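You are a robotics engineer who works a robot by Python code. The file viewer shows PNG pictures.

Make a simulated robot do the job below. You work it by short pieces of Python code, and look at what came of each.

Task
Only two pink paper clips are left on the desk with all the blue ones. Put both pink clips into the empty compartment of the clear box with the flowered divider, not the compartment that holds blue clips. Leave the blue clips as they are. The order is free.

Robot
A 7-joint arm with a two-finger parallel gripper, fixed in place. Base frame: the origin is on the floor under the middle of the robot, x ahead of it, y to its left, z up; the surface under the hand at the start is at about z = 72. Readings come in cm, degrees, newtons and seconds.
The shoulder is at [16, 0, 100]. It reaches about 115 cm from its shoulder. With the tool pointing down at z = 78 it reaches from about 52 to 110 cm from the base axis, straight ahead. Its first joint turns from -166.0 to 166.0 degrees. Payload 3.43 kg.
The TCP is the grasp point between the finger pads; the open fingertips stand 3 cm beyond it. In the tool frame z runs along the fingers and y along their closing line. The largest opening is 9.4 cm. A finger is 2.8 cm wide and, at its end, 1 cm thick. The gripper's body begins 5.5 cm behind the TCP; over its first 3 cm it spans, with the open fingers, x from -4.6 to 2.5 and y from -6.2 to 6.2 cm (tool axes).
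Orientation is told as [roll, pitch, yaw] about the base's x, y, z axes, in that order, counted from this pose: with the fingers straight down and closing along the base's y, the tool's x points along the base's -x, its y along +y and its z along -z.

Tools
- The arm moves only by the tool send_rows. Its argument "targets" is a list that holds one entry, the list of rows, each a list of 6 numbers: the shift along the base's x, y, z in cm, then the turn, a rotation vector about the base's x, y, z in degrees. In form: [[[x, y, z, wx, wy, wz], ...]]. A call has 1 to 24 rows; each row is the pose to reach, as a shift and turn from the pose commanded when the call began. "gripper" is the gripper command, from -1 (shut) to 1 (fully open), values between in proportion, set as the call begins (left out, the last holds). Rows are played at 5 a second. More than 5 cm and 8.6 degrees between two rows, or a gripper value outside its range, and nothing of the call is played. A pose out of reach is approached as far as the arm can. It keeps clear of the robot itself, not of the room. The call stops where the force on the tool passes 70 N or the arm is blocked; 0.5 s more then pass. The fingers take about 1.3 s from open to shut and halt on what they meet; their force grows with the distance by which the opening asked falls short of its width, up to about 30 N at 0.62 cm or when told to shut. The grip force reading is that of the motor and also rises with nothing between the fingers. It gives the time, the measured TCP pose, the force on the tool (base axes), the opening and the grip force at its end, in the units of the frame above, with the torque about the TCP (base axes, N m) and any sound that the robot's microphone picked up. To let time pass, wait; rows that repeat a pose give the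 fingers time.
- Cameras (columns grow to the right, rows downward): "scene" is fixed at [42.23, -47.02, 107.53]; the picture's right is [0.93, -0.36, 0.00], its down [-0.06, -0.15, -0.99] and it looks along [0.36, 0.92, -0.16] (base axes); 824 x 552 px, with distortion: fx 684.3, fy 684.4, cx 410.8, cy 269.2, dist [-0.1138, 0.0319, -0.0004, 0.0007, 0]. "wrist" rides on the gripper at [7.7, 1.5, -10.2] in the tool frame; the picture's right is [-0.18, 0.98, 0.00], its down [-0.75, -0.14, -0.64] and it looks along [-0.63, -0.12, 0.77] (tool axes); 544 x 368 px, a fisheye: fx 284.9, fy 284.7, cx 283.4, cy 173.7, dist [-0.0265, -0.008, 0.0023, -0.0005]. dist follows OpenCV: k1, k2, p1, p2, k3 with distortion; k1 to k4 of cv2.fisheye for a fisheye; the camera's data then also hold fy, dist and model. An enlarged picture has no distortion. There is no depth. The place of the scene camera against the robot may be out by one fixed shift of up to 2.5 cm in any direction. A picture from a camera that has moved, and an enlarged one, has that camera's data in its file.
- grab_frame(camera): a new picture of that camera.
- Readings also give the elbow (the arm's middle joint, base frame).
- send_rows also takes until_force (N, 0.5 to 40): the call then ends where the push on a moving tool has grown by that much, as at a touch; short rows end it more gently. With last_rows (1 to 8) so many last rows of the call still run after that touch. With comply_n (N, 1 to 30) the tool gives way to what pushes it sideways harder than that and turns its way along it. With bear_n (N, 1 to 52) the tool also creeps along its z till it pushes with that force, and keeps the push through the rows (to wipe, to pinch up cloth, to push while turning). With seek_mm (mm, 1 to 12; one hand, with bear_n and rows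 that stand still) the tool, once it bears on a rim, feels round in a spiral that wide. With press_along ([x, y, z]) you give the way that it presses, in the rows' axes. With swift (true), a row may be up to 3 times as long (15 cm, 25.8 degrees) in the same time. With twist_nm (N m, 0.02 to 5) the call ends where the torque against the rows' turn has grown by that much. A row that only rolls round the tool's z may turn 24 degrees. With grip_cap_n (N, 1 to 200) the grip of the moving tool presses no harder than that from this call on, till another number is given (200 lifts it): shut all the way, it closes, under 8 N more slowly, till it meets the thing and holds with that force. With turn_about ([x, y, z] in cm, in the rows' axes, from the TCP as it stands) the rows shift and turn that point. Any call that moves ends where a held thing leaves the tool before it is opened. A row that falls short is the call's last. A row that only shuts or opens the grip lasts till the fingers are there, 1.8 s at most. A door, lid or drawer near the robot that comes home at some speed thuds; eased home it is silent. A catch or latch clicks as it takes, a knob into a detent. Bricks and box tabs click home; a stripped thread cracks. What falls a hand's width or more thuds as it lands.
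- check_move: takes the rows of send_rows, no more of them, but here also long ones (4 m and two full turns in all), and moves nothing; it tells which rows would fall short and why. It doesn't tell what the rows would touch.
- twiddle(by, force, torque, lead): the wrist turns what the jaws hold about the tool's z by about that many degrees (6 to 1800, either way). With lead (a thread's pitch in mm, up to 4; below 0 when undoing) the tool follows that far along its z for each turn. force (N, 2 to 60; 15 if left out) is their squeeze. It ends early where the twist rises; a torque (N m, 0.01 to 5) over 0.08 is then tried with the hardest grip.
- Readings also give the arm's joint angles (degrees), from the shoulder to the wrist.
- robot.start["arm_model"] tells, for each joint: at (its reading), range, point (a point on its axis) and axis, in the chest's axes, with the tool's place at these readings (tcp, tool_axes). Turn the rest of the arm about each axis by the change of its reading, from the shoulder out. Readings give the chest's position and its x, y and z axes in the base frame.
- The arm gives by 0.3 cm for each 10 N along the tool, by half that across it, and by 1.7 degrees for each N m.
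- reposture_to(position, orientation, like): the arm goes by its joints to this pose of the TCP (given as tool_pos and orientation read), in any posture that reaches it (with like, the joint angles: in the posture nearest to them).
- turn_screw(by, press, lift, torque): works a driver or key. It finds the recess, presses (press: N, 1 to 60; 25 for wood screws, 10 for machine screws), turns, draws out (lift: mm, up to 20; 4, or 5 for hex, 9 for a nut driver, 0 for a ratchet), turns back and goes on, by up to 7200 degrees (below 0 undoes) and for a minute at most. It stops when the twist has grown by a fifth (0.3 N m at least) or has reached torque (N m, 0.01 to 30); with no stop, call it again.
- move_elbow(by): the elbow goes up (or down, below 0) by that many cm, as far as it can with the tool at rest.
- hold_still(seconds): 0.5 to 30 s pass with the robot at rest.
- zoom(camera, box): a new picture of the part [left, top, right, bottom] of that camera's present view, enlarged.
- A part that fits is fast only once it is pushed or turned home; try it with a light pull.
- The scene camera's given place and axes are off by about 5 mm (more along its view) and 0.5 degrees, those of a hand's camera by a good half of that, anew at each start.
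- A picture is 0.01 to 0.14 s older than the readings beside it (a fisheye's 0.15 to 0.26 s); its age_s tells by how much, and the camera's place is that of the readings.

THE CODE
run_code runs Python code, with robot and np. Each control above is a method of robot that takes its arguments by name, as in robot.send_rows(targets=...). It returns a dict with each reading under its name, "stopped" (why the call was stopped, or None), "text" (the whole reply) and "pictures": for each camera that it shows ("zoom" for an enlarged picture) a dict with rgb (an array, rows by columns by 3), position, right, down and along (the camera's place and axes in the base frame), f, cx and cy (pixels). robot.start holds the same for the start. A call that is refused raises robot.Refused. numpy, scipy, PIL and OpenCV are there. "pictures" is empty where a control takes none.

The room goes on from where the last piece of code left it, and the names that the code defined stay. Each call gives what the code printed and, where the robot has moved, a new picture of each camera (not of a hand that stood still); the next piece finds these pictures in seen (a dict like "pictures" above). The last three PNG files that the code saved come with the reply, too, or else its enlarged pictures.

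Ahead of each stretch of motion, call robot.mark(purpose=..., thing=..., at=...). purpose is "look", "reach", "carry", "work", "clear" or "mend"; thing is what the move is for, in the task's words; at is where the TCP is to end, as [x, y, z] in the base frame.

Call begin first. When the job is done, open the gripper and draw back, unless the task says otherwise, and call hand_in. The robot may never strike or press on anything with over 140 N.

Request:
begin()

```text
The code runs in /workdir/runs/start0.
time: 0.0
tool_pos: [40.37, 40.75, 108.66]
orientation: [0.0, 0.0, 0.0]
contact_force: [0.0, -0.5, -0.2]
wrist_torque: [0.03, 0.02, 0.0]
grip_width: 9.4
grip_force: 0.2
joint angles: [-58.4, 4.2, 0.8, 118.2, -0.1, 57.7, 59.2]
elbow: [20.27, 6.6, 149.29]
chest position: [16.05, 0.09, 99.78]
chest axes: [[1.0, -0.0002, -0.0004], [0.0002, 1.0, 0.0], [0.0004, 0.0, 1.0]]
at 0 s; pictures: scene, wrist
```

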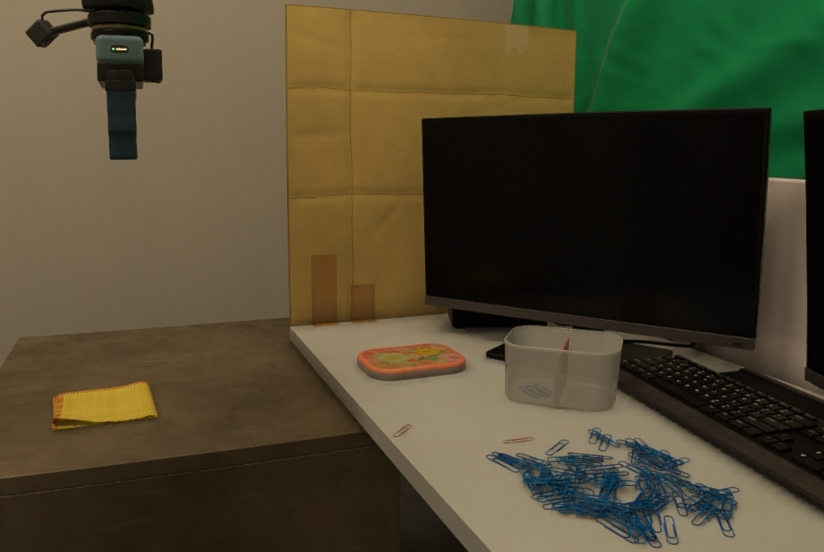

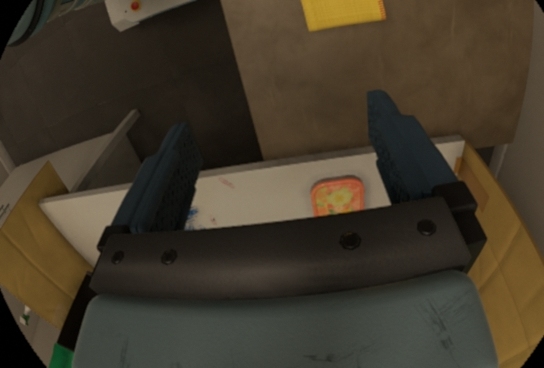

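```python
from PIL import Image
print(robot.start.keys())
print(robot.start['arm_model'])
for k,p in robot.start['pictures'].items():
    print(k,{a:b for a,b in p.items() if a!='rgb'})
Z={}
for n,b in dict(a=[370,390,560,480],box=[480,300,650,425],all=[340,300,780,552]).items():
    r=robot.zoom(camera='scene',box=b)
    Z[n]=r['pictures']['zoom']
    print({a:b for a,b in Z[n].items() if a!='rgb'},Z[n]['rgb'].shape)
    Image.fromarray(Z[n]['rgb']).save(n+'.png')
```

```text
dict_keys(['stopped', 'text', 'time', 'tool_pos', 'orientation', 'contact_force', 'wrist_torque', 'grip_width', 'grip_force', 'joint angles', 'elbow', 'chest position', 'chest axes', 'pictures', 'arm_model'])
{'at': [-58.36, 4.16, 0.77, 118.17, -0.07, 57.67, 59.17], 'range': [[-164.0, 164.0], [-84.0, 118.0], [-147.0, 147.0], [2.0, 147.0], [-164.0, 164.0], [-115.0, 115.0], [-172.0, 172.0]], 'point': [[-0.03, 0.0, -15.85], [-0.04, 0.0, 0.15], [0.52, 0.92, 15.06], [4.03, 6.74, 49.53], [11.34, 18.96, 45.6], [24.36, 40.76, 29.54], [24.36, 40.76, 22.54]], 'axis': [[0.0004, 0.0, -1.0], [-0.8514, 0.5246, -0.0003], [0.0377, 0.0617, 0.9974], [-0.8583, 0.5132, 0.0007], [0.4334, 0.7255, -0.5346], [-0.8586, 0.5126, -0.0004], [0.0004, 0.0, -1.0]], 'slides': [False, False, False, False, False, False, False], 'tcp': [24.36, 40.76, 9.04], 'tool_axes': [[-1.0, 0.0002, -0.0004], [0.0002, 1.0, 0.0], [0.0004, 0.0, -1.0]]}
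scene {'position': array([ 42.23, -47.02, 107.53]), 'right': array([ 0.9316, -0.3636,  0.    ]), 'down': array([-0.0595, -0.1526, -0.9865]), 'along': array([ 0.3587,  0.919 , -0.1638]), 'f': 684.3, 'cx': 410.8, 'cy': 269.2, 'fy': 684.4, 'dist': array([-0.1138,  0.0319, -0.0004,  0.0007,  0.    ]), 'model': 'radial', 'age_s': 0.054}
wrist {'position': array([ 32.66,  42.27, 119.07]), 'right': array([ 1.840e-01,  9.829e-01, -8.000e-04]), 'down': array([ 0.7535, -0.1405,  0.6422]), 'along': array([ 0.6312, -0.1188, -0.7665]), 'f': 284.9, 'cx': 283.4, 'cy': 173.7, 'fy': 284.7, 'dist': array([-0.0265, -0.008 ,  0.0023, -0.0005]), 'model': 'fisheye', 'age_s': 0.18}
{'position': array([ 42.23, -47.02, 107.53]), 'right': array([ 0.9316, -0.3636,  0.    ]), 'down': array([-0.0595, -0.1526, -0.9865]), 'along': array([ 0.3587,  0.919 , -0.1638]), 'f': 2922.9, 'cx': 176.4, 'cy': -441.9, 'age_s': 0.054} (549, 824, 3)
{'position': array([ 42.23, -47.02, 107.53]), 'right': array([ 0.9316, -0.3636,  0.    ]), 'down': array([-0.0595, -0.1526, -0.9865]), 'along': array([ 0.3587,  0.919 , -0.1638]), 'f': 2934.9, 'cx': -259.4, 'cy': -132.3, 'age_s': 0.054} (549, 824, 3)
{'position': array([ 42.23, -47.02, 107.53]), 'right': array([ 0.9316, -0.3636,  0.    ]), 'down': array([-0.0595, -0.1526, -0.9865]), 'along': array([ 0.3587,  0.919 , -0.1638]), 'f': 1224.3, 'cx': 129.5, 'cy': 5.6, 'age_s': 0.054} (549, 824, 3)
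at 0 s; pictures: a.png, box.png, all.png
```

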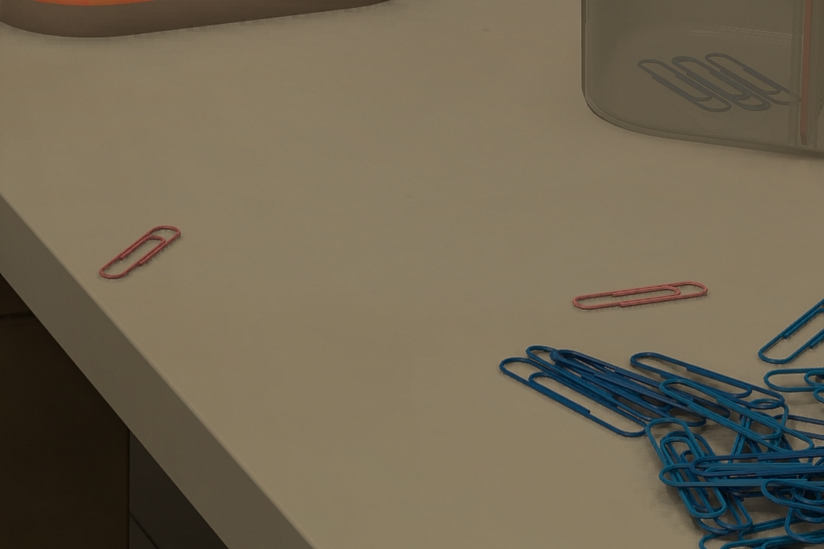

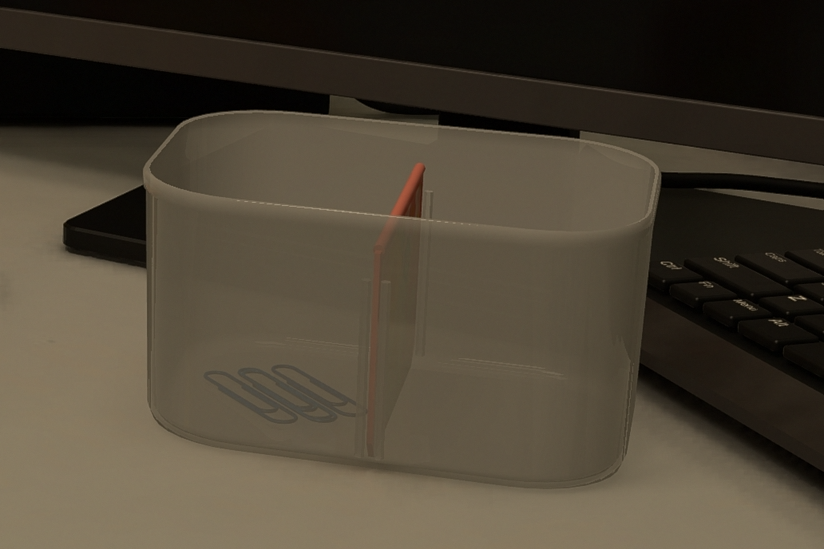

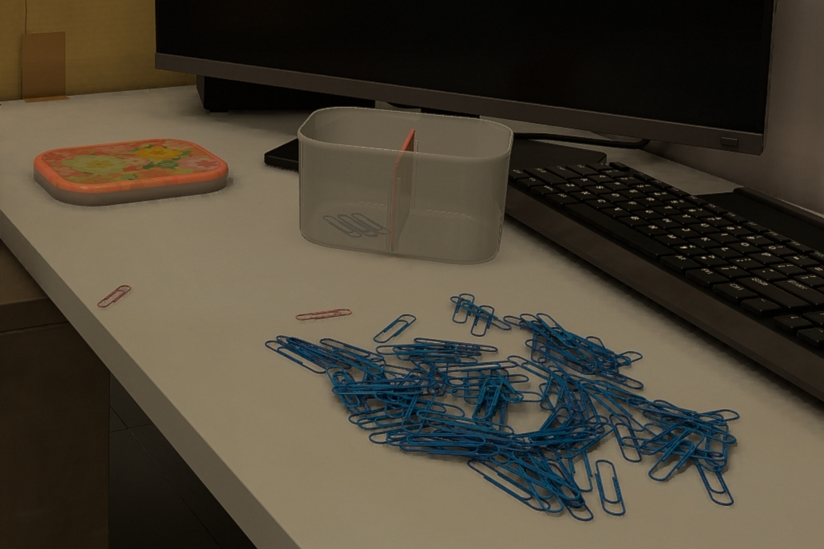

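```python
for n,b in dict(w1=[180,150,270,235],w2=[280,130,400,230]).items():
    r=robot.zoom(camera='wrist',box=b)
    Z[n]=r['pictures']['zoom']
    print({a:b for a,b in Z[n].items() if a!='rgb'},Z[n]['rgb'].shape)
    Image.fromarray(Z[n]['rgb']).save(n+'.png')
Image.fromarray(robot.start['pictures']['wrist']['rgb']).resize((1632,1104),Image.LANCZOS).save('w0.png')
```

```text
{'position': array([ 32.66,  42.27, 119.07]), 'right': array([ 1.840e-01,  9.829e-01, -8.000e-04]), 'down': array([ 0.7535, -0.1405,  0.6422]), 'along': array([ 0.6312, -0.1188, -0.7665]), 'f': 1593.3, 'cx': 618.7, 'cy': 157.9, 'age_s': 0.18} (544, 544, 3)
{'position': array([ 32.66,  42.27, 119.07]), 'right': array([ 1.840e-01,  9.829e-01, -8.000e-04]), 'down': array([ 0.7535, -0.1405,  0.6422]), 'along': array([ 0.6312, -0.1188, -0.7665]), 'f': 1195.0, 'cx': 14.4, 'cy': 242.6, 'age_s': 0.18} (544, 544, 3)
at 0 s; pictures: w1.png, w2.png, w0.png
```

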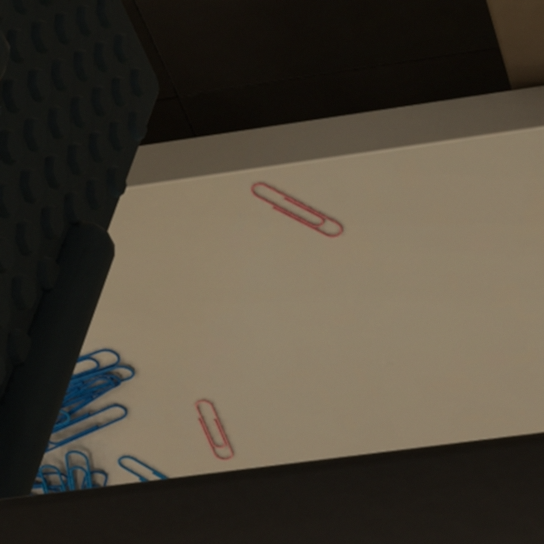

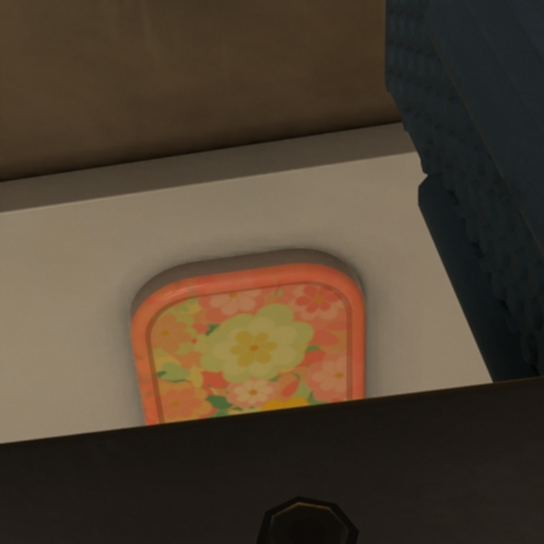

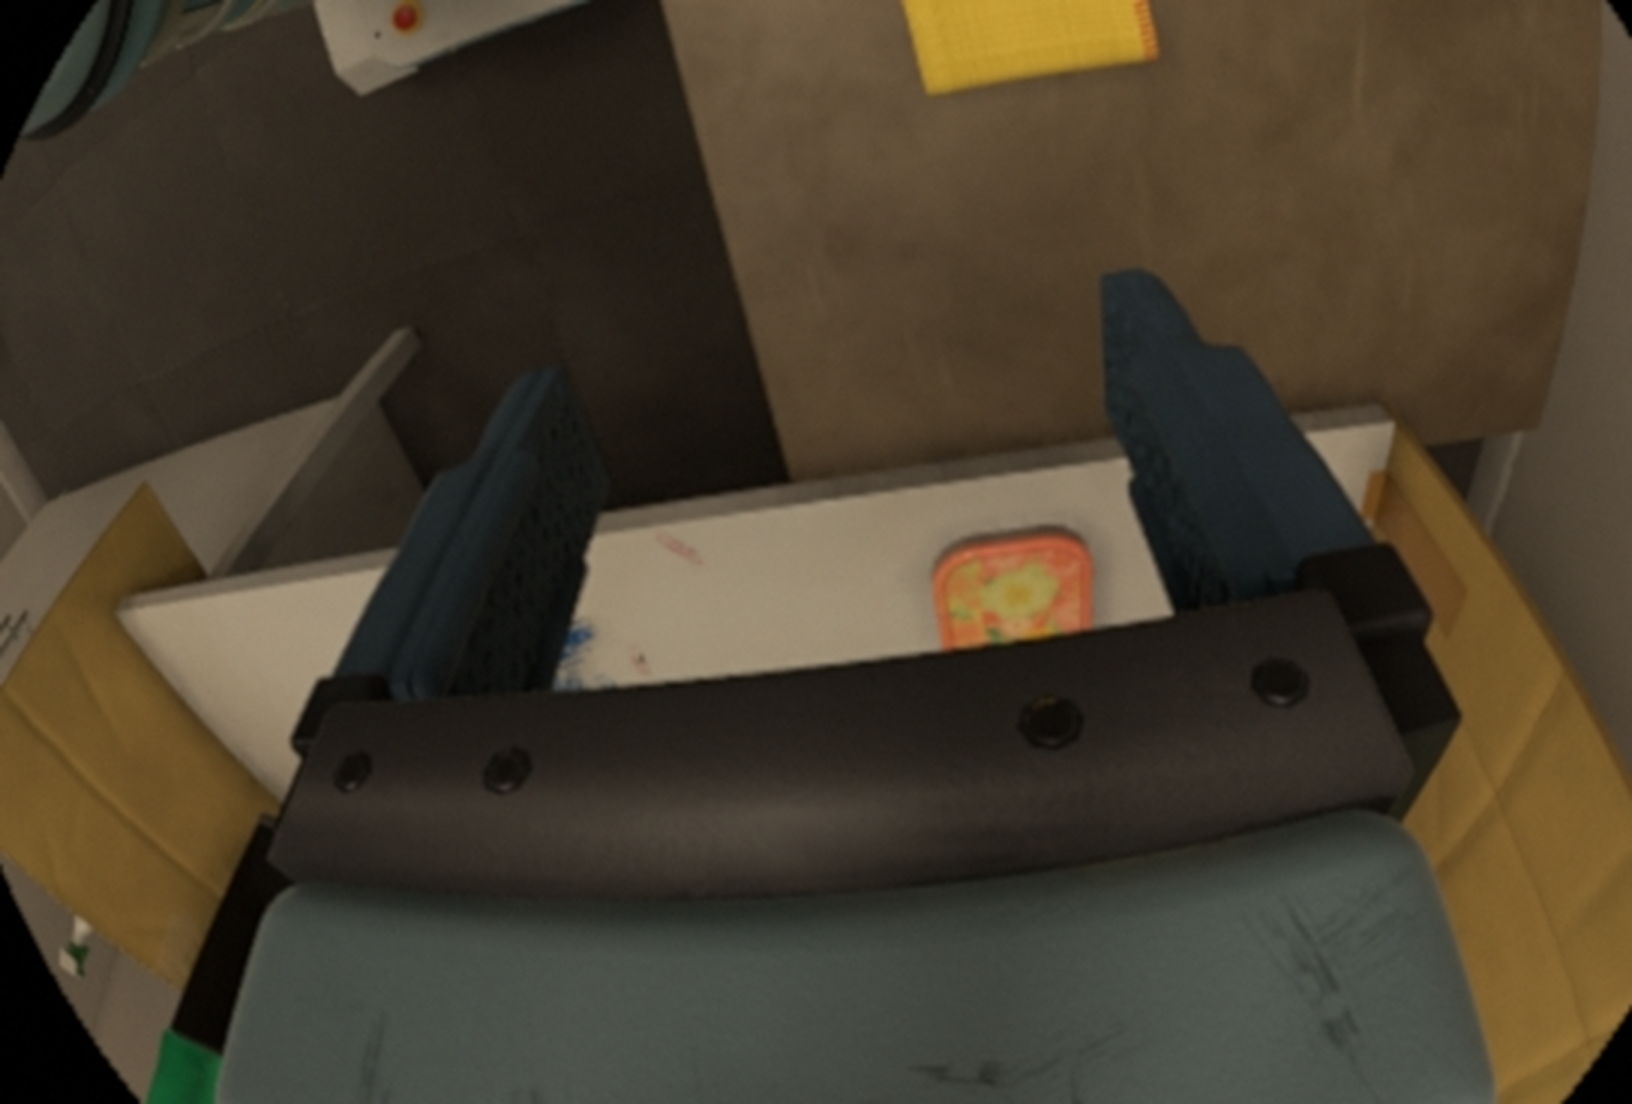

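```python
import cv2
def ray(p,u,v):
    if 'dist' in p:
        K=np.array([[p['f'],0,p['cx']],[0,p['fy'],p['cy']],[0,0,1]])
        pt=np.array([[[u,v]]],float)
        if p['model']=='fisheye': x,y=cv2.fisheye.undistortPoints(pt,K,np.array(p['dist']))[0,0]
        else: x,y=cv2.undistortPoints(pt,K,np.array(p['dist']))[0,0]
    else: x,y=(u-p['cx'])/p['f'],(v-p['cy'])/p['f']
    d=p['along']+x*p['right']+y*p['down']
    return np.array(p['position'],float),d/np.linalg.norm(d)
def tri(*rs):
    A=np.zeros((3,3));b=np.zeros(3)
    for o,d in rs:
        M=np.eye(3)-np.outer(d,d);A+=M;b+=M@o
    X=np.linalg.solve(A,b)
    return X,[np.round((np.eye(3)-np.outer(d,d))@(X-o),2) for o,d in rs]
def onz(p,u,v,z):
    o,d=ray(p,u,v);return o+d*(z-o[2])/d[2]
def proj(p,X):
    d=np.array(X)-p['position'];x,y,z=d@p['right'],d@p['down'],d@p['along']
    if 'dist' in p:
        K=np.array([[p['f'],0,p['cx']],[0,p['fy'],p['cy']],[0,0,1]])
        P=np.array([[[x,y,z]]],float)
        if p['model']=='fisheye': return cv2.fisheye.projectPoints(P,np.zeros(3),np.zeros(3),K,np.array(p['dist']))[0][0,0]
        return cv2.projectPoints(P,np.zeros(3),np.zeros(3),K,np.array(p['dist']))[0][0,0]
    return np.array([p['cx']+p['f']*x/z,p['cy']+p['f']*y/z])
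np.set_printoptions(precision=2,suppress=True)
for s,w in [((104,276),(253,185)),((176,228),(342,233)),((573,303),(203,399)),((708,288),(226,459))]:
    print(tri(ray(Z['a'],*s),ray(Z['w1'],*w)))
S0=robot.start['pictures']['scene'];W0=robot.start['pictures']['wrist']
print('corner',tri(ray(S0,291,326),ray(W0,1393/3,423/3)))
print('cloth',tri(ray(S0,158,418),ray(W0,928/3,95/3)))
for y in(-4.7,-5.7,4.7):
    for x in (-1.4,1.4): print(proj(S0,[40.37+x,40.75+y,105.66]))
r=robot.zoom(camera='scene',box=[20,0,200,170]);Z['g']=r['pictures']['zoom']
```

```text
(array([67.2 , 22.4 , 75.83]), [array([-0.06, -0.  , -0.04]), array([0.06, 0.  , 0.04])])
(array([70.16, 24.82, 75.77]), [array([-0.09,  0.  , -0.08]), array([ 0.09, -0.  ,  0.08])])
(array([78.06, 16.5 , 75.69]), [array([-0.09,  0.  , -0.1 ]), array([ 0.09, -0.  ,  0.1 ])])
(array([81.9 , 16.11, 75.65]), [array([-0.09,  0.  , -0.11]), array([ 0.09, -0.  ,  0.11])])
corner (array([65.84, 74.07, 76.75]), [array([-0.09, -0.  , -0.07]), array([0.09, 0.  , 0.07])])
cloth (array([41.94, 44.6 , 73.27]), [array([0.28, 0.02, 0.06]), array([-0.28, -0.02, -0.06])])
[116.58 174.94]
[142.27 174.4 ]
[116.22 175.15]
[142.23 174.6 ]
[119.55 173.18]
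[142.61 172.71]
at 0 s; pictures: 007_zoom.png
```

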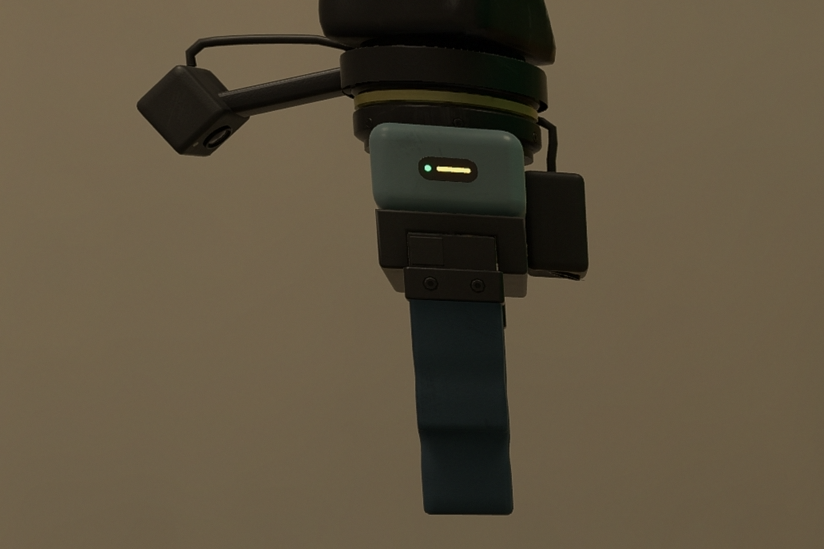

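```python
g=Z['g'];print({a:b for a,b in g.items() if a!='rgb'})
o,d=ray(g,468.5,514.5)
tip=np.array([40.37,40.75-5.5,105.66])
t=(tip-o)@d; sh=tip-(o+t*d);print('shift perp',sh,d)
def shifted(p,s):
    q=dict(p);q['position']=p['position']+s;return q
for k in (-1.5,0,1.5):
    s=sh+k*d
    print(k,s)
    for a,w in [((104,276),(253,185)),((176,228),(342,233)),((573,303),(203,399)),((708,288),(226,459))]:
        print(tri(ray(shifted(Z['a'],s),*a),ray(Z['w1'],*w)))
    print('cloth',tri(ray(shifted(S0,s),158,418),ray(W0,928/3,95/3)))
B=shifted(Z['box'],sh);zt=74.5
for n,px in dict(fl=(165,438),fdiv=(372,468),fr=(590,487),r=(630,455),l=(149,405),bdiv=(424,357)).items(): print(n,onz(B,*px,zt))
for h in (7,8,8.5,9):
    print(h,[onz(B,*px,zt+h) for px in [(375,216),(432,124),(144,175),(660,175),(230,110),(590,234)]])
S=shifted(S0,sh)
print('stand',onz(S,487,357,zt),onz(S,672,357,zt),'kbd',onz(S,620,388,zt),onz(S,823,510,zt))
```

```text
{'position': array([ 42.23, -47.02, 107.53]), 'right': array([ 0.93, -0.36,  0.  ]), 'down': array([-0.06, -0.15, -0.99]), 'along': array([ 0.36,  0.92, -0.16]), 'f': 2049.9, 'cx': 1350.2, 'cy': 850.3, 'age_s': 0.054}
shift perp [ 0.55  0.01 -1.71] [-0.03  1.   -0.  ]
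-1.5 [ 0.59 -1.49 -1.7 ]
(array([68.29, 21.64, 73.98]), [array([0.18, 0.  , 0.14]), array([-0.18, -0.  , -0.14])])
(array([71.33, 24.16, 73.91]), [array([ 0.15, -0.  ,  0.13]), array([-0.15,  0.  , -0.13])])
(array([79.3 , 15.65, 73.95]), [array([ 0.18, -0.01,  0.19]), array([-0.18,  0.01, -0.19])])
(array([83.2 , 15.28, 73.93]), [array([ 0.19, -0.01,  0.22]), array([-0.19,  0.01, -0.22])])
cloth (array([42.48, 44.72, 70.96]), [array([0.23, 0.02, 0.05]), array([-0.23, -0.02, -0.05])])
0 [ 0.55  0.01 -1.71]
(array([67.81, 21.9 , 74.55]), [array([0.19, 0.  , 0.15]), array([-0.19, -0.  , -0.15])])
(array([70.81, 24.39, 74.48]), [array([ 0.17, -0.  ,  0.15]), array([-0.17,  0.  , -0.15])])
(array([78.64, 16.02, 74.54]), [array([ 0.2 , -0.01,  0.21]), array([-0.2 ,  0.01, -0.21])])
(array([82.47, 15.65, 74.52]), [array([ 0.21, -0.01,  0.25]), array([-0.21,  0.01, -0.25])])
cloth (array([42.4 , 44.69, 71.51]), [array([0.19, 0.02, 0.04]), array([-0.19, -0.02, -0.04])])
1.5 [ 0.51  1.51 -1.71]
(array([67.34, 22.17, 75.12]), [array([0.2 , 0.  , 0.16]), array([-0.2 , -0.  , -0.16])])
(array([70.29, 24.63, 75.05]), [array([ 0.19, -0.  ,  0.16]), array([-0.19,  0.  , -0.16])])
(array([77.97, 16.38, 75.13]), [array([ 0.23, -0.01,  0.24]), array([-0.23,  0.01, -0.24])])
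(array([81.75, 16.03, 75.11]), [array([ 0.24, -0.01,  0.27]), array([-0.24,  0.01, -0.27])])
cloth (array([42.33, 44.67, 72.07]), [array([0.15, 0.01, 0.03]), array([-0.15, -0.01, -0.03])])
fl [85.24 26.72 74.5 ]
fdiv [89.65 22.36 74.5 ]
fr [94.64 18.81 74.5 ]
r [97.34 20.49 74.5 ]
l [86.21 29.44 74.5 ]
bdiv [96.76 30.18 74.5 ]
7 [array([90.67, 24.21, 81.5 ]), array([98.54, 32.79, 81.5 ]), array([86.54, 30.68, 81.5 ]), array([101.46,  24.86,  81.5 ]), array([93.28, 36.88, 81.5 ]), array([95.42, 20.37, 81.5 ])]
8 [array([88.7 , 21.28, 82.5 ]), array([96.25, 29.51, 82.5 ]), array([84.74, 27.49, 82.5 ]), array([99.05, 21.9 , 82.5 ]), array([91.2 , 33.43, 82.5 ]), array([93.25, 17.6 , 82.5 ])]
8.5 [array([87.72, 19.81, 83.  ]), array([95.1 , 27.87, 83.  ]), array([83.84, 25.89, 83.  ]), array([97.84, 20.43, 83.  ]), array([90.16, 31.71, 83.  ]), array([92.17, 16.21, 83.  ])]
9 [array([86.74, 18.35, 83.5 ]), array([93.96, 26.23, 83.5 ]), array([82.94, 24.29, 83.5 ]), array([96.63, 18.95, 83.5 ]), array([89.13, 29.98, 83.5 ]), array([91.09, 14.83, 83.5 ])]
stand [91.81 45.5  74.5 ] [119.06  34.09  74.5 ] kbd [101.9   25.35  74.5 ] [97.62 -9.68 74.5 ]
at 0 s; pictures: none, as the robot has not moved
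```

```python
from scipy.spatial.transform import Rotation as Rot
cmd=dict(p=np.array(robot.start['tool_pos'],float),yaw=0.0)
def ease(n):
    t=np.arange(1,n+1)/n
    return 0.5-0.5*np.cos(np.pi*t)
def line(p,yaw,n):
    dp=np.array(p,float)-cmd['p'];dy=yaw-cmd['yaw']
    return [[*(dp*s),0,0,dy*s] for s in ease(n)]
def show(r):
    print({k:r.get(k) for k in ['stopped','time','tool_pos','orientation','contact_force','wrist_torque','grip_width','grip_force']})
def send(rows,**k):
    rows=[[float(v) for v in r] for r in rows]
    r=robot.send_rows(targets=[rows],**k)
    if r['stopped'] is None:
        cmd['p']=cmd['p']+np.array(rows[-1][:3]);cmd['yaw']+=rows[-1][5]
    else:
        cmd['p']=np.array(r['tool_pos'],float)
    print(r['text']);return r
def gw(w): return w/9.4*2-1
T=[69.1,23.3,84.5]
rows=line(T,39.5,17)
print(robot.check_move(targets=[[[float(v) for v in r] for r in rows]])['text'])
robot.mark(purpose='reach',thing='first pink paper clip',at=[69.1,23.3,78.0])
r=send(rows,gripper=gw(2.6))
r=robot.zoom(camera='wrist',box=[200,30,350,180]);Z['h1']=r['pictures']['zoom']
```

```text
every row is in reach
time: 4.5
tool_pos: [69.11, 23.43, 84.65]
orientation: [0.2, 0.0, 39.7]
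contact_force: [-0.5, -0.6, 0.7]
wrist_torque: [-0.01, -0.05, -0.05]
grip_width: 2.54
grip_force: 0.0
joint angles: [-23.4, 32.1, 0.5, 114.4, -0.4, 33.5, -15.6]
elbow: [43.47, 11.9, 140.31]
joints allow a turn about the tool's z of: [240.0, -210.0]
chest position: [16.07, 0.09, 99.77]
chest axes: [[1.0, -0.0001, -0.0006], [0.0001, 1.0, 0.0], [0.0006, 0.0, 1.0]]
at 5 s; pictures: scene, wrist, 010_zoom.png
```

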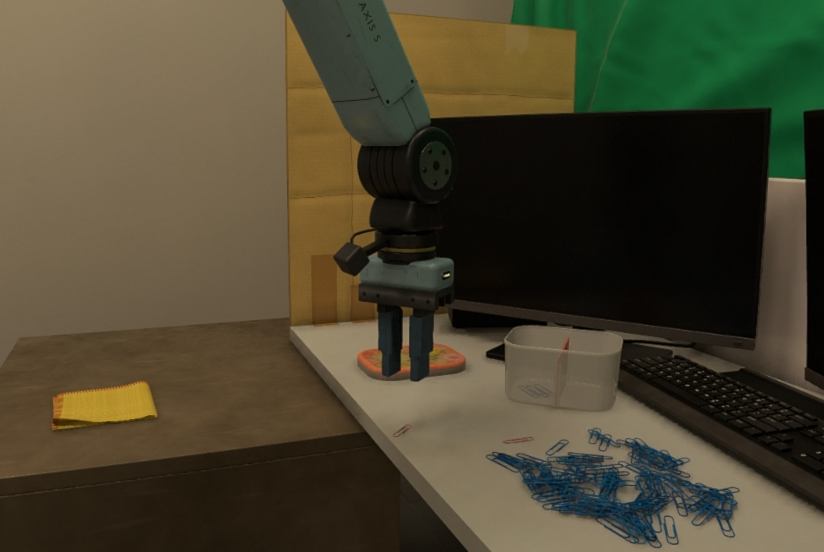

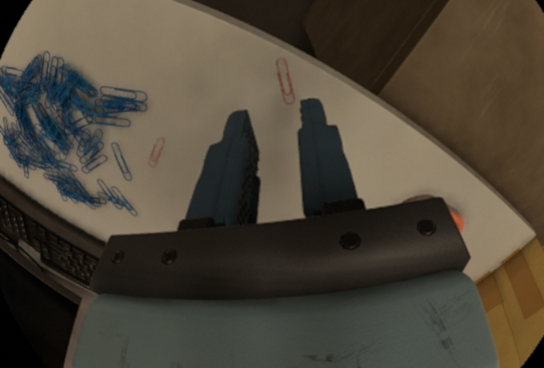

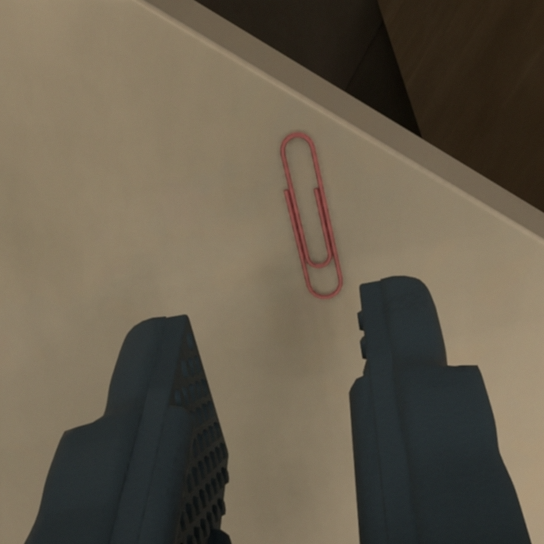

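```python
W1=seen['wrist'];S1=seen['scene']
r=robot.zoom(camera='wrist',box=[100,90,200,190]);Z['h1b']=r['pictures']['zoom']
r=robot.zoom(camera='scene',box=[335,345,475,445]);Z['s1']=r['pictures']['zoom']
for a,w in [((296,133),(253,185)),((326,297),(342,233))]:
    print(tri(ray(Z['h1'],*a),ray(Z['w1'],*w)))
    for z in (74.5,75,75.5): print(onz(Z['h1'],*a,z))
for px in [(187,315),(360,284),(229,458)]:
    print(onz(Z['h1'],*px,81.65))
```

```text
(array([67.45, 22.3 , 75.49]), [array([-0.06, -0.05, -0.02]), array([0.06, 0.05, 0.02])])
[67.78 22.49 74.5 ]
[67.64 22.42 75.  ]
[67.51 22.35 75.5 ]
(array([70.38, 24.72, 75.4 ]), [array([-0.04, -0.03, -0.02]), array([0.04, 0.03, 0.02])])
[70.8  24.99 74.5 ]
[70.6  24.86 75.  ]
[70.39 24.73 75.5 ]
[69.23 21.31 81.65]
[67.41 23.49 81.65]
[71.47 23.17 81.65]
at 5 s; pictures: 012_zoom.png, 013_zoom.png
```

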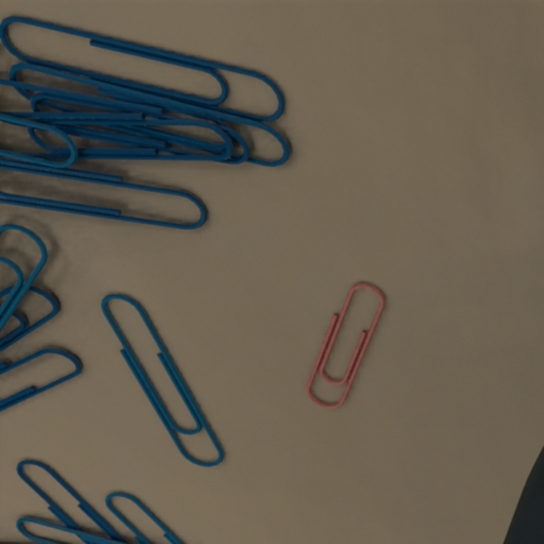

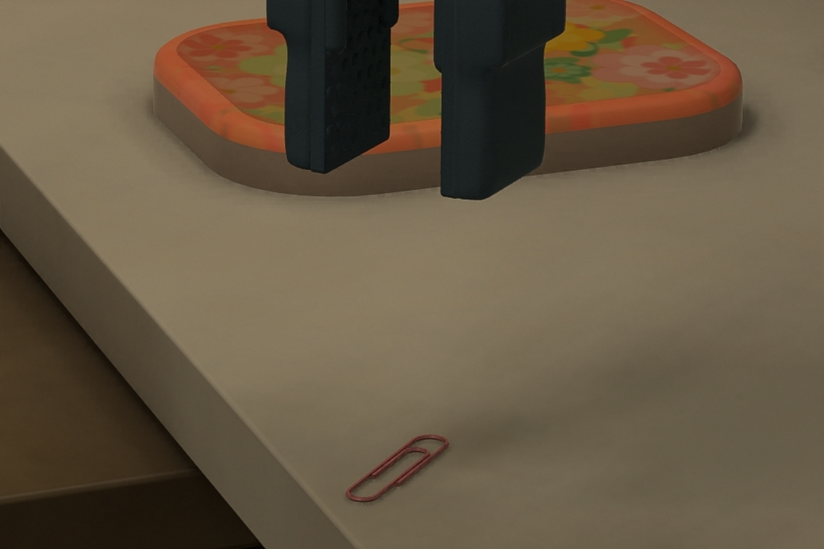

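```python
from scipy.optimize import least_squares
def toolR(o): return Rot.from_euler('xyz',o,degrees=True).as_matrix()@np.diag([-1,1,-1])
def corr(p,e):
    C=np.array([p['right'],p['down'],p['along']]).T
    C2=C@Rot.from_rotvec(np.radians(e[3:6])).as_matrix()
    q=dict(p);q['position']=p['position']+C@e[:3];q['right'],q['down'],q['along']=C2.T
    return q
P0=(np.array([40.37,40.75,108.66]),toolR([0,0,0]));P1=(np.array([69.11,23.43,84.65]),toolR([0.2,0,39.7]))
deskobs={
'1a':[('s',Z['a'],(105,277)),('w',Z['w1'],(253,185)),('w',Z['h1'],(296,133)),('s',Z['s1'],(354,499))],
'1b':[('s',Z['a'],(174,227)),('w',Z['w1'],(341,233)),('w',Z['h1'],(326,296)),('s',Z['s1'],(441,436))],
'2a':[('s',Z['a'],(574,303)),('w',Z['w1'],(202,400)),('w',Z['h1b'],(371,285))],
'2b':[('s',Z['a'],(707,288)),('w',Z['w1'],(227,458)),('w',Z['h1b'],(323,405))],
'corner':[('s',S0,(291,326)),('w',W0,(1393/3-.33,423/3-.33)),('w',W1,(536,237))],
}
# finger obs: cam, pic, px, pose, fn(params)->tool pt
fing=[('w',Z['h1'],(187,315),P1,(1,-1,2.54)),('w',Z['h1'],(360,284),P1,(1,1,2.54)),('w',Z['h1'],(229,458),P1,(-1,-1,2.54)),
('s',Z['s1'],(325,174),P1,(1,1,2.54)),('s',Z['s1'],(390,138),P1,(-1,1,2.54)),('s',Z['s1'],(441,197),P1,(1,-1,2.54)),
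('s',Z['g'],(423,515),P0,(1,-1,10.4)),('s',Z['g'],(514,514),P0,(-1,-1,10.4))]
zprior=[75,3]
def fit():
    names=list(deskobs)
    def res(x):
        e={'s':x[:6],'w':x[6:12]};z=x[12];hw,dl,tz=x[13:16];R=[]
        for i,n in enumerate(names):
            X=[x[16+2*i],x[17+2*i],z]
            for c,p,px in deskobs[n]:
                R+=list((proj(corr(p,e[c]),X)-px)/1.5)
        for c,p,px,P,(sx,sy,w) in fing:
            X=P[0]+P[1]@np.array([sx*hw,sy*(w/2+dl),tz])
            R+=list((proj(corr(p,e[c]),X)-px)/2.5)
        R+=list(x[:3]/1.5)+list(x[3:6]/0.4)+list(x[6:9]/0.25)+list(x[9:12]/0.25)+[(hw-1.4)/0.05,(dl-0.1)/0.1,(tz-3)/0.05,(z-zprior[0])/zprior[1]]
        return np.array(R)
    x0=np.r_[np.zeros(12),75,1.4,0.1,3,np.concatenate([onz(deskobs[n][1][1],*deskobs[n][1][2],75)[:2] for n in names])]
    s=least_squares(res,x0);x=s.x;sd=np.sqrt(np.diag(np.linalg.inv(s.jac.T@s.jac)))
    print('scene',x[:6],'wrist',x[6:12],'z',x[12],sd[12],'finger',x[13:16]);print(np.round(s.fun,1))
    pts={n:x[16+2*i:18+2*i] for i,n in enumerate(names)};print(pts)
    for k in '12':
        a,b=pts[k+'a'],pts[k+'b'];print(k,(a+b)/2,np.degrees(np.arctan2(*(b-a)[::-1])),np.linalg.norm(b-a))
    return x,pts
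x,pts=fit()
```

```text
scene [-0.41  0.85  1.84 -0.24  0.25 -0.38] wrist [ 0.22 -0.25  0.4   0.06  0.08 -0.01] z 74.97570972558053 0.07096459393159515 finger [1.41 0.1  2.98]
[ 0.  -0.6  0.3 -0.1 -0.5 -0.1 -0.3 -0.2 -0.2  0.1 -0.3  0.3 -0.   0.6
 -0.3  0.5  0.7  0.7 -0.2 -0.4  0.6 -0.2 -0.1 -1.   0.1  0.4 -0.2 -0.4
  0.6 -0.   0.8  0.5 -0.3 -1.6 -0.1 -0.2  0.2  0.1  0.1  0.2 -0.4  0.4
  0.6 -0.1 -0.1  0.1  1.2 -0.2 -1.   0.4 -0.3  0.6  1.2 -0.6  0.6 -0.9
  0.9 -1.   1.6  0.3  0.3 -0.   0.2  0.  -0.4 -0. ]
{'1a': array([67.44, 22.58]), '1b': array([70.32, 24.98]), '2a': array([78.14, 16.7 ]), '2b': array([81.9 , 16.46]), 'corner': array([66.88, 75.59])}
1 [68.88 23.78] 39.840805657178066 3.7455913014481976
2 [80.02 16.58] -3.744087664244294 3.7714434990948056
at 5 s; pictures: none, as the robot has not moved
```

```python
robot.mark(purpose='reach',thing='first pink paper clip',at=[68.9,23.8,78.0])
dx,dy=68.9-69.11,23.78-23.43
zs=[-.4,-.9,-1.4,-1.9,-2.4,-2.9,-3.4,-3.9,-4.4,-4.9,-5.35,-5.7,-5.95,-6.15,-6.3,-6.4,-6.5,-6.58,-6.66,-6.74,-6.82,-6.9,-6.98,-7.06]
rows=[[dx*min(1,-z/4),dy*min(1,-z/4),z,0,0,0] for z in zs]
r=send(rows,until_force=2.5)
r=robot.zoom(camera='wrist',box=[225,70,325,170]);Z['h2']=r['pictures']['zoom']
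r=robot.zoom(camera='scene',box=[350,390,460,460]);Z['s2']=r['pictures']['zoom']
```

```text
time: 9.6
tool_pos: [69.03, 23.78, 78.04]
orientation: [0.2, 0.0, 39.7]
contact_force: [-1.0, 0.0, 1.6]
wrist_torque: [-0.02, -0.01, -0.03]
grip_width: 2.55
grip_force: 0.2
joint angles: [-23.7, 38.5, 0.5, 114.9, -0.6, 26.6, -14.9]
elbow: [47.46, 13.66, 136.48]
joints allow a turn about the tool's z of: [240.0, -210.0]
chest position: [16.07, 0.09, 99.77]
chest axes: [[1.0, -0.0001, -0.0006], [0.0001, 1.0, 0.0], [0.0006, 0.0, 1.0]]
stopped in row 23: the force on the tool changed by as much as was asked; the commanded pose now lies on the row's line, as far along as the tool got
at 10 s; pictures: scene, wrist, 015_zoom.png, 016_zoom.png
```

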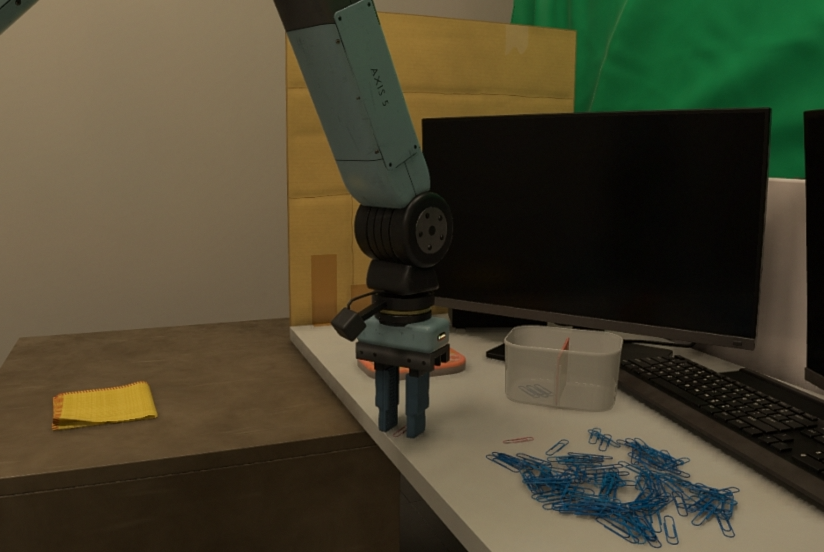

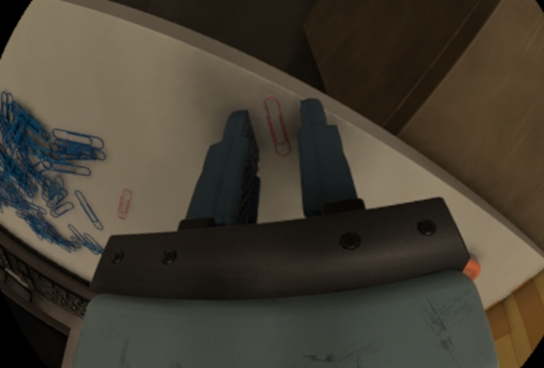

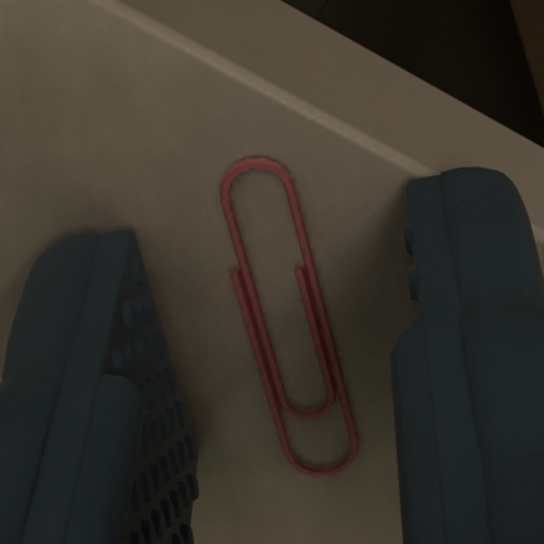

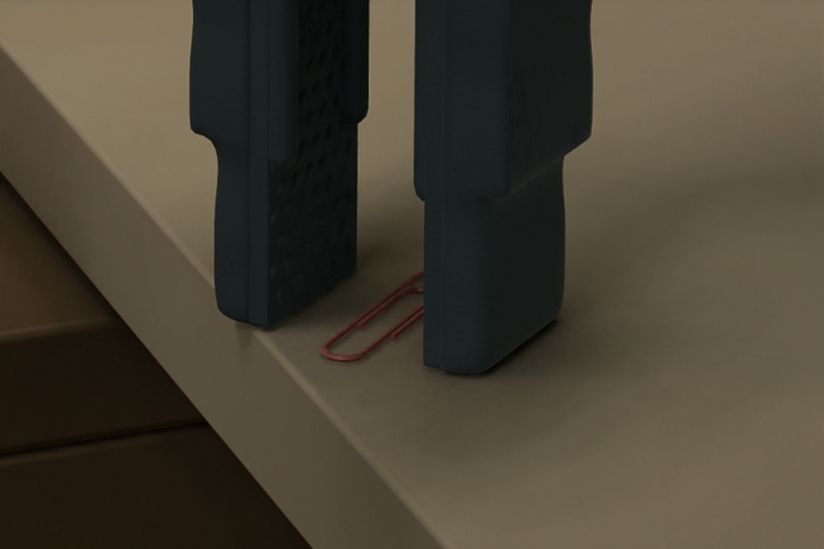

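```python
r=send([[0,0,0,0,0,0]],gripper=-1,grip_cap_n=10)
r=robot.zoom(camera='wrist',box=[225,70,325,170]);Z['h3']=r['pictures']['zoom']
r=robot.zoom(camera='scene',box=[350,390,460,460]);Z['s3']=r['pictures']['zoom']
```

```text
time: 11.1
tool_pos: [69.02, 23.78, 78.04]
orientation: [0.0, 0.1, 39.7]
contact_force: [0.1, -0.2, 2.1]
mean force: [0.01, 0.0, 1.31]
wrist_torque: [-0.04, -0.02, -0.02]
grip_width: 0.81
grip_force: 8.1
joint angles: [-23.8, 38.5, 0.4, 114.9, -0.7, 26.6, -14.8]
elbow: [47.46, 13.66, 136.48]
joints allow a turn about the tool's z of: [240.0, -210.0]
chest position: [16.07, 0.09, 99.77]
chest axes: [[1.0, 0.0, -0.0006], [0.0, 1.0, 0.0], [0.0006, 0.0, 1.0]]
at 11 s; pictures: scene, wrist, 019_zoom.png, 020_zoom.png
```

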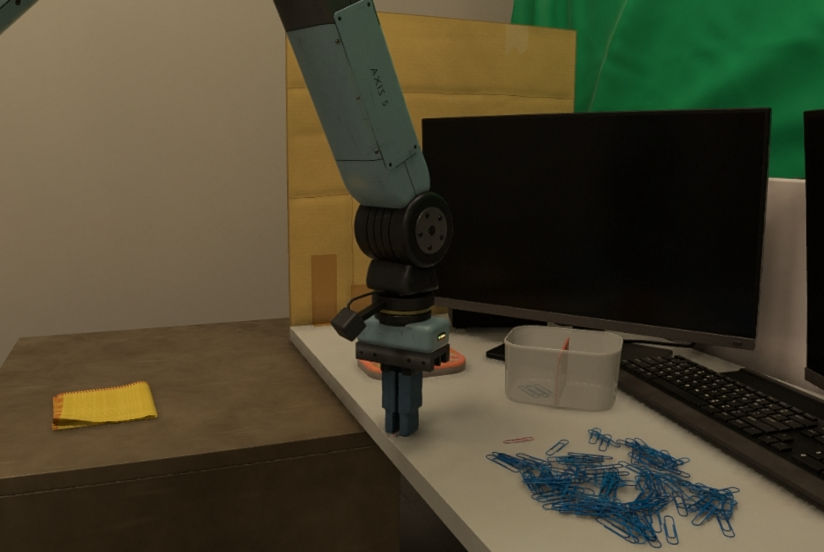

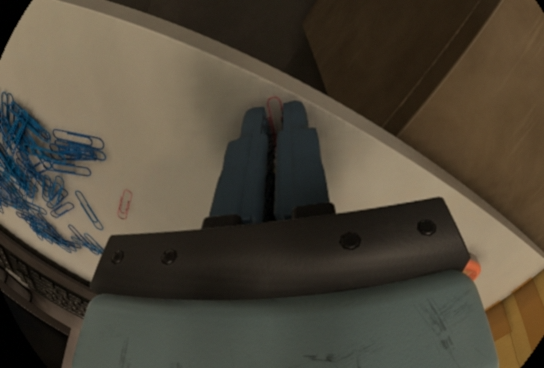

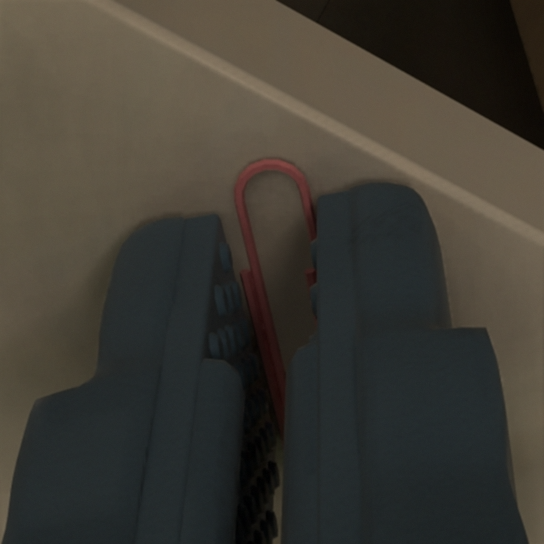

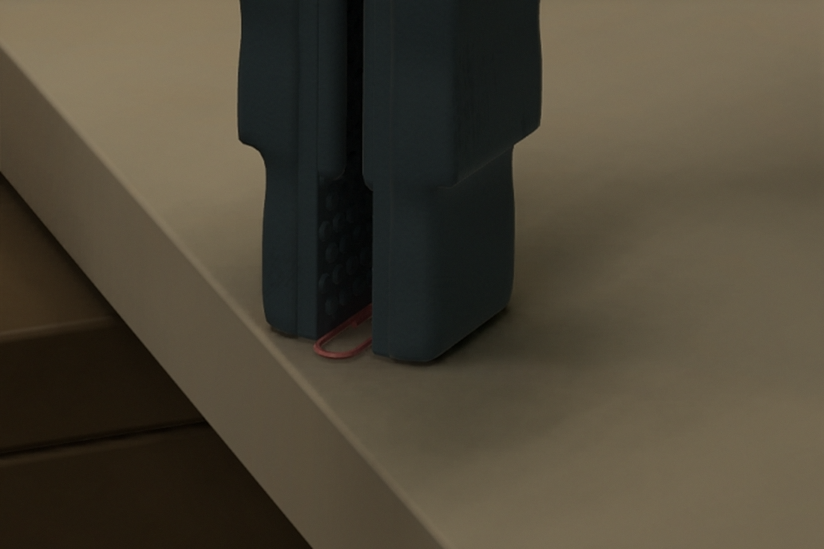

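```python
es,ew=x[:6],x[6:12]
B=corr(Z['box'],es);S=corr(S0,es)
rim=[(144,172),(160,149),(185,122),(215,112),(260,110),(330,115),(432,124),(520,132),(590,141),(635,152),(659,168),(657,200),(640,222),(590,233),(530,230),(450,222),(375,215),(300,207),(230,198),(180,189),(155,180)]
bot=[(152,412),(165,432),(200,446),(280,457),(372,468),(460,479),(540,488),(585,487),(615,475)]
def sdf(P,c,a,L,Wd,rr):
    d=P[:2]-c;u=np.array([np.cos(a),np.sin(a)]);q=np.abs([d@u,d@[-u[1],u[0]]])-[L-rr,Wd-rr]
    return np.linalg.norm(np.maximum(q,0))+min(max(q),0)-rr
def rs(v):
    c=v[:2];a,L,Wd,rr,h,t=v[2:]
    return [sdf(onz(B,*p,75+h),c,a,L,Wd,rr) for p in rim]+[sdf(onz(B,*p,75.05),c,a,L-t,Wd-t,rr-t) for p in bot]
s=least_squares(rs,[93,26,-0.7,7,5,2.5,7.5,0.3]);bx=s.x;print(bx,np.degrees(bx[2]),np.round(s.fun,2))
u=np.array([np.cos(bx[2]),np.sin(bx[2])]);v=np.array([-u[1],u[0]])
for px in [(371,457),(421,360)]:
    P=onz(B,*px,75.3);print('div',P,(P[:2]-bx[:2])@u,(P[:2]-bx[:2])@v)
print('empty centre',bx[:2]+u*bx[3]/2)
# monitor: bottom edge for possible heights
for h in (78,80,82):
    a,b=onz(S,426,304,h),onz(S,755,350,h);n=np.array([b[1]-a[1],a[0]-b[0]]);n/=np.linalg.norm(n)
    print(h,a,b,np.linalg.norm(a-b),'dist',(bx[:2]+u*bx[3]/2-a[:2])@n)
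r=robot.zoom(camera='scene',box=[440,280,780,400])
```

```text
[92.64 27.11 -0.73  7.31  5.46  3.14  7.78  0.43] -41.58311237093383 [ 0.06 -0.05 -0.05  0.08  0.   -0.    0.05  0.06 -0.12 -0.07 -0.02  0.09
 -0.02  0.11 -0.02  0.    0.07  0.05 -0.14 -0.09 -0.   -0.02  0.04  0.12
  0.06 -0.03 -0.07 -0.11  0.01 -0.01]
div [89.51 23.48 75.3 ] 0.06289546278431919 -4.796225898680002
div [95.8  30.17 75.3 ] 0.3314826929613982 4.385804213425333
empty centre [95.38 24.68]
78 [92.01 72.   78.  ] [126.13  25.38  78.  ] 57.77662665067512 dist 25.229679251258975
80 [88.52 63.74 80.  ] [120.24  20.4   80.  ] 53.70704030648235 dist 17.532956272366626
82 [85.03 55.47 82.  ] [114.35  15.42  82.  ] 49.63745396228957 dist 9.836233293474272
at 11 s; pictures: 022_zoom.png
```

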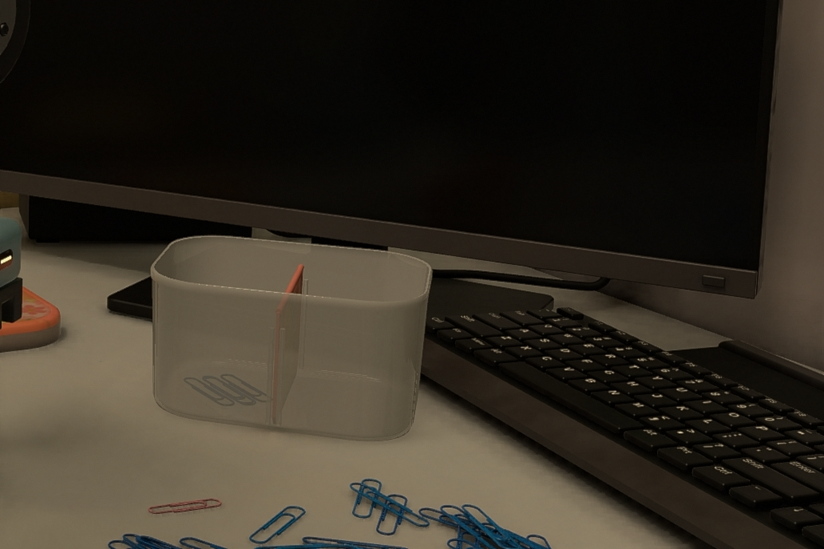

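```python
def bez(C,n,dyaw=0,y0=0.0,y1=1.0):
    C=np.array(C,float);t=np.linspace(0,1,400)[:,None]
    P=(1-t)**3*C[0]+3*(1-t)**2*t*C[1]+3*(1-t)*t**2*C[2]+t**3*C[3]
    L=np.r_[0,np.cumsum(np.linalg.norm(np.diff(P,axis=0),axis=1))];L/=L[-1]
    rows=[]
    for s in ease(n):
        k=np.clip((s-y0)/(y1-y0),0,1)
        rows.append([float(np.interp(s,L,P[:,i])) for i in range(3)]+[0.,0.,float(dyaw*k)])
    return rows
D=np.array([95.3,24.7,88.5])-[69.02,23.78,78.04]
rows=bez([[0,0,0],[0,0,11],[D[0]*.75,D[1]*.75,13.5],D],16,dyaw=5,y0=.15)
c=robot.check_move(targets=[rows]);print(c['text'])
robot.mark(purpose='carry',thing='first pink paper clip',at=[95.3,24.7,79.1])
r=send(rows)
r=robot.zoom(camera='wrist',box=[170,0,390,220]);Z['h4']=r['pictures']['zoom']
r=robot.zoom(camera='scene',box=[480,280,670,425]);Z['s4']=r['pictures']['zoom']
```

```text
every row is in reach
time: 14.8
tool_pos: [95.24, 24.7, 88.41]
orientation: [0.0, 0.3, 44.4]
contact_force: [0.4, 0.0, -0.6]
wrist_torque: [0.0, -0.02, 0.0]
grip_width: 0.8
grip_force: 8.6
joint angles: [-16.0, 52.7, 2.5, 66.3, -2.5, 61.2, -25.7]
elbow: [56.25, 11.94, 126.83]
joints allow a turn about the tool's z of: [230.0, -170.0]
chest position: [16.09, 0.09, 99.77]
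chest axes: [[1.0, 0.0, -0.0008], [0.0, 1.0, 0.0], [0.0008, 0.0, 1.0]]
at 15 s; pictures: scene, wrist, 025_zoom.png, 026_zoom.png
```

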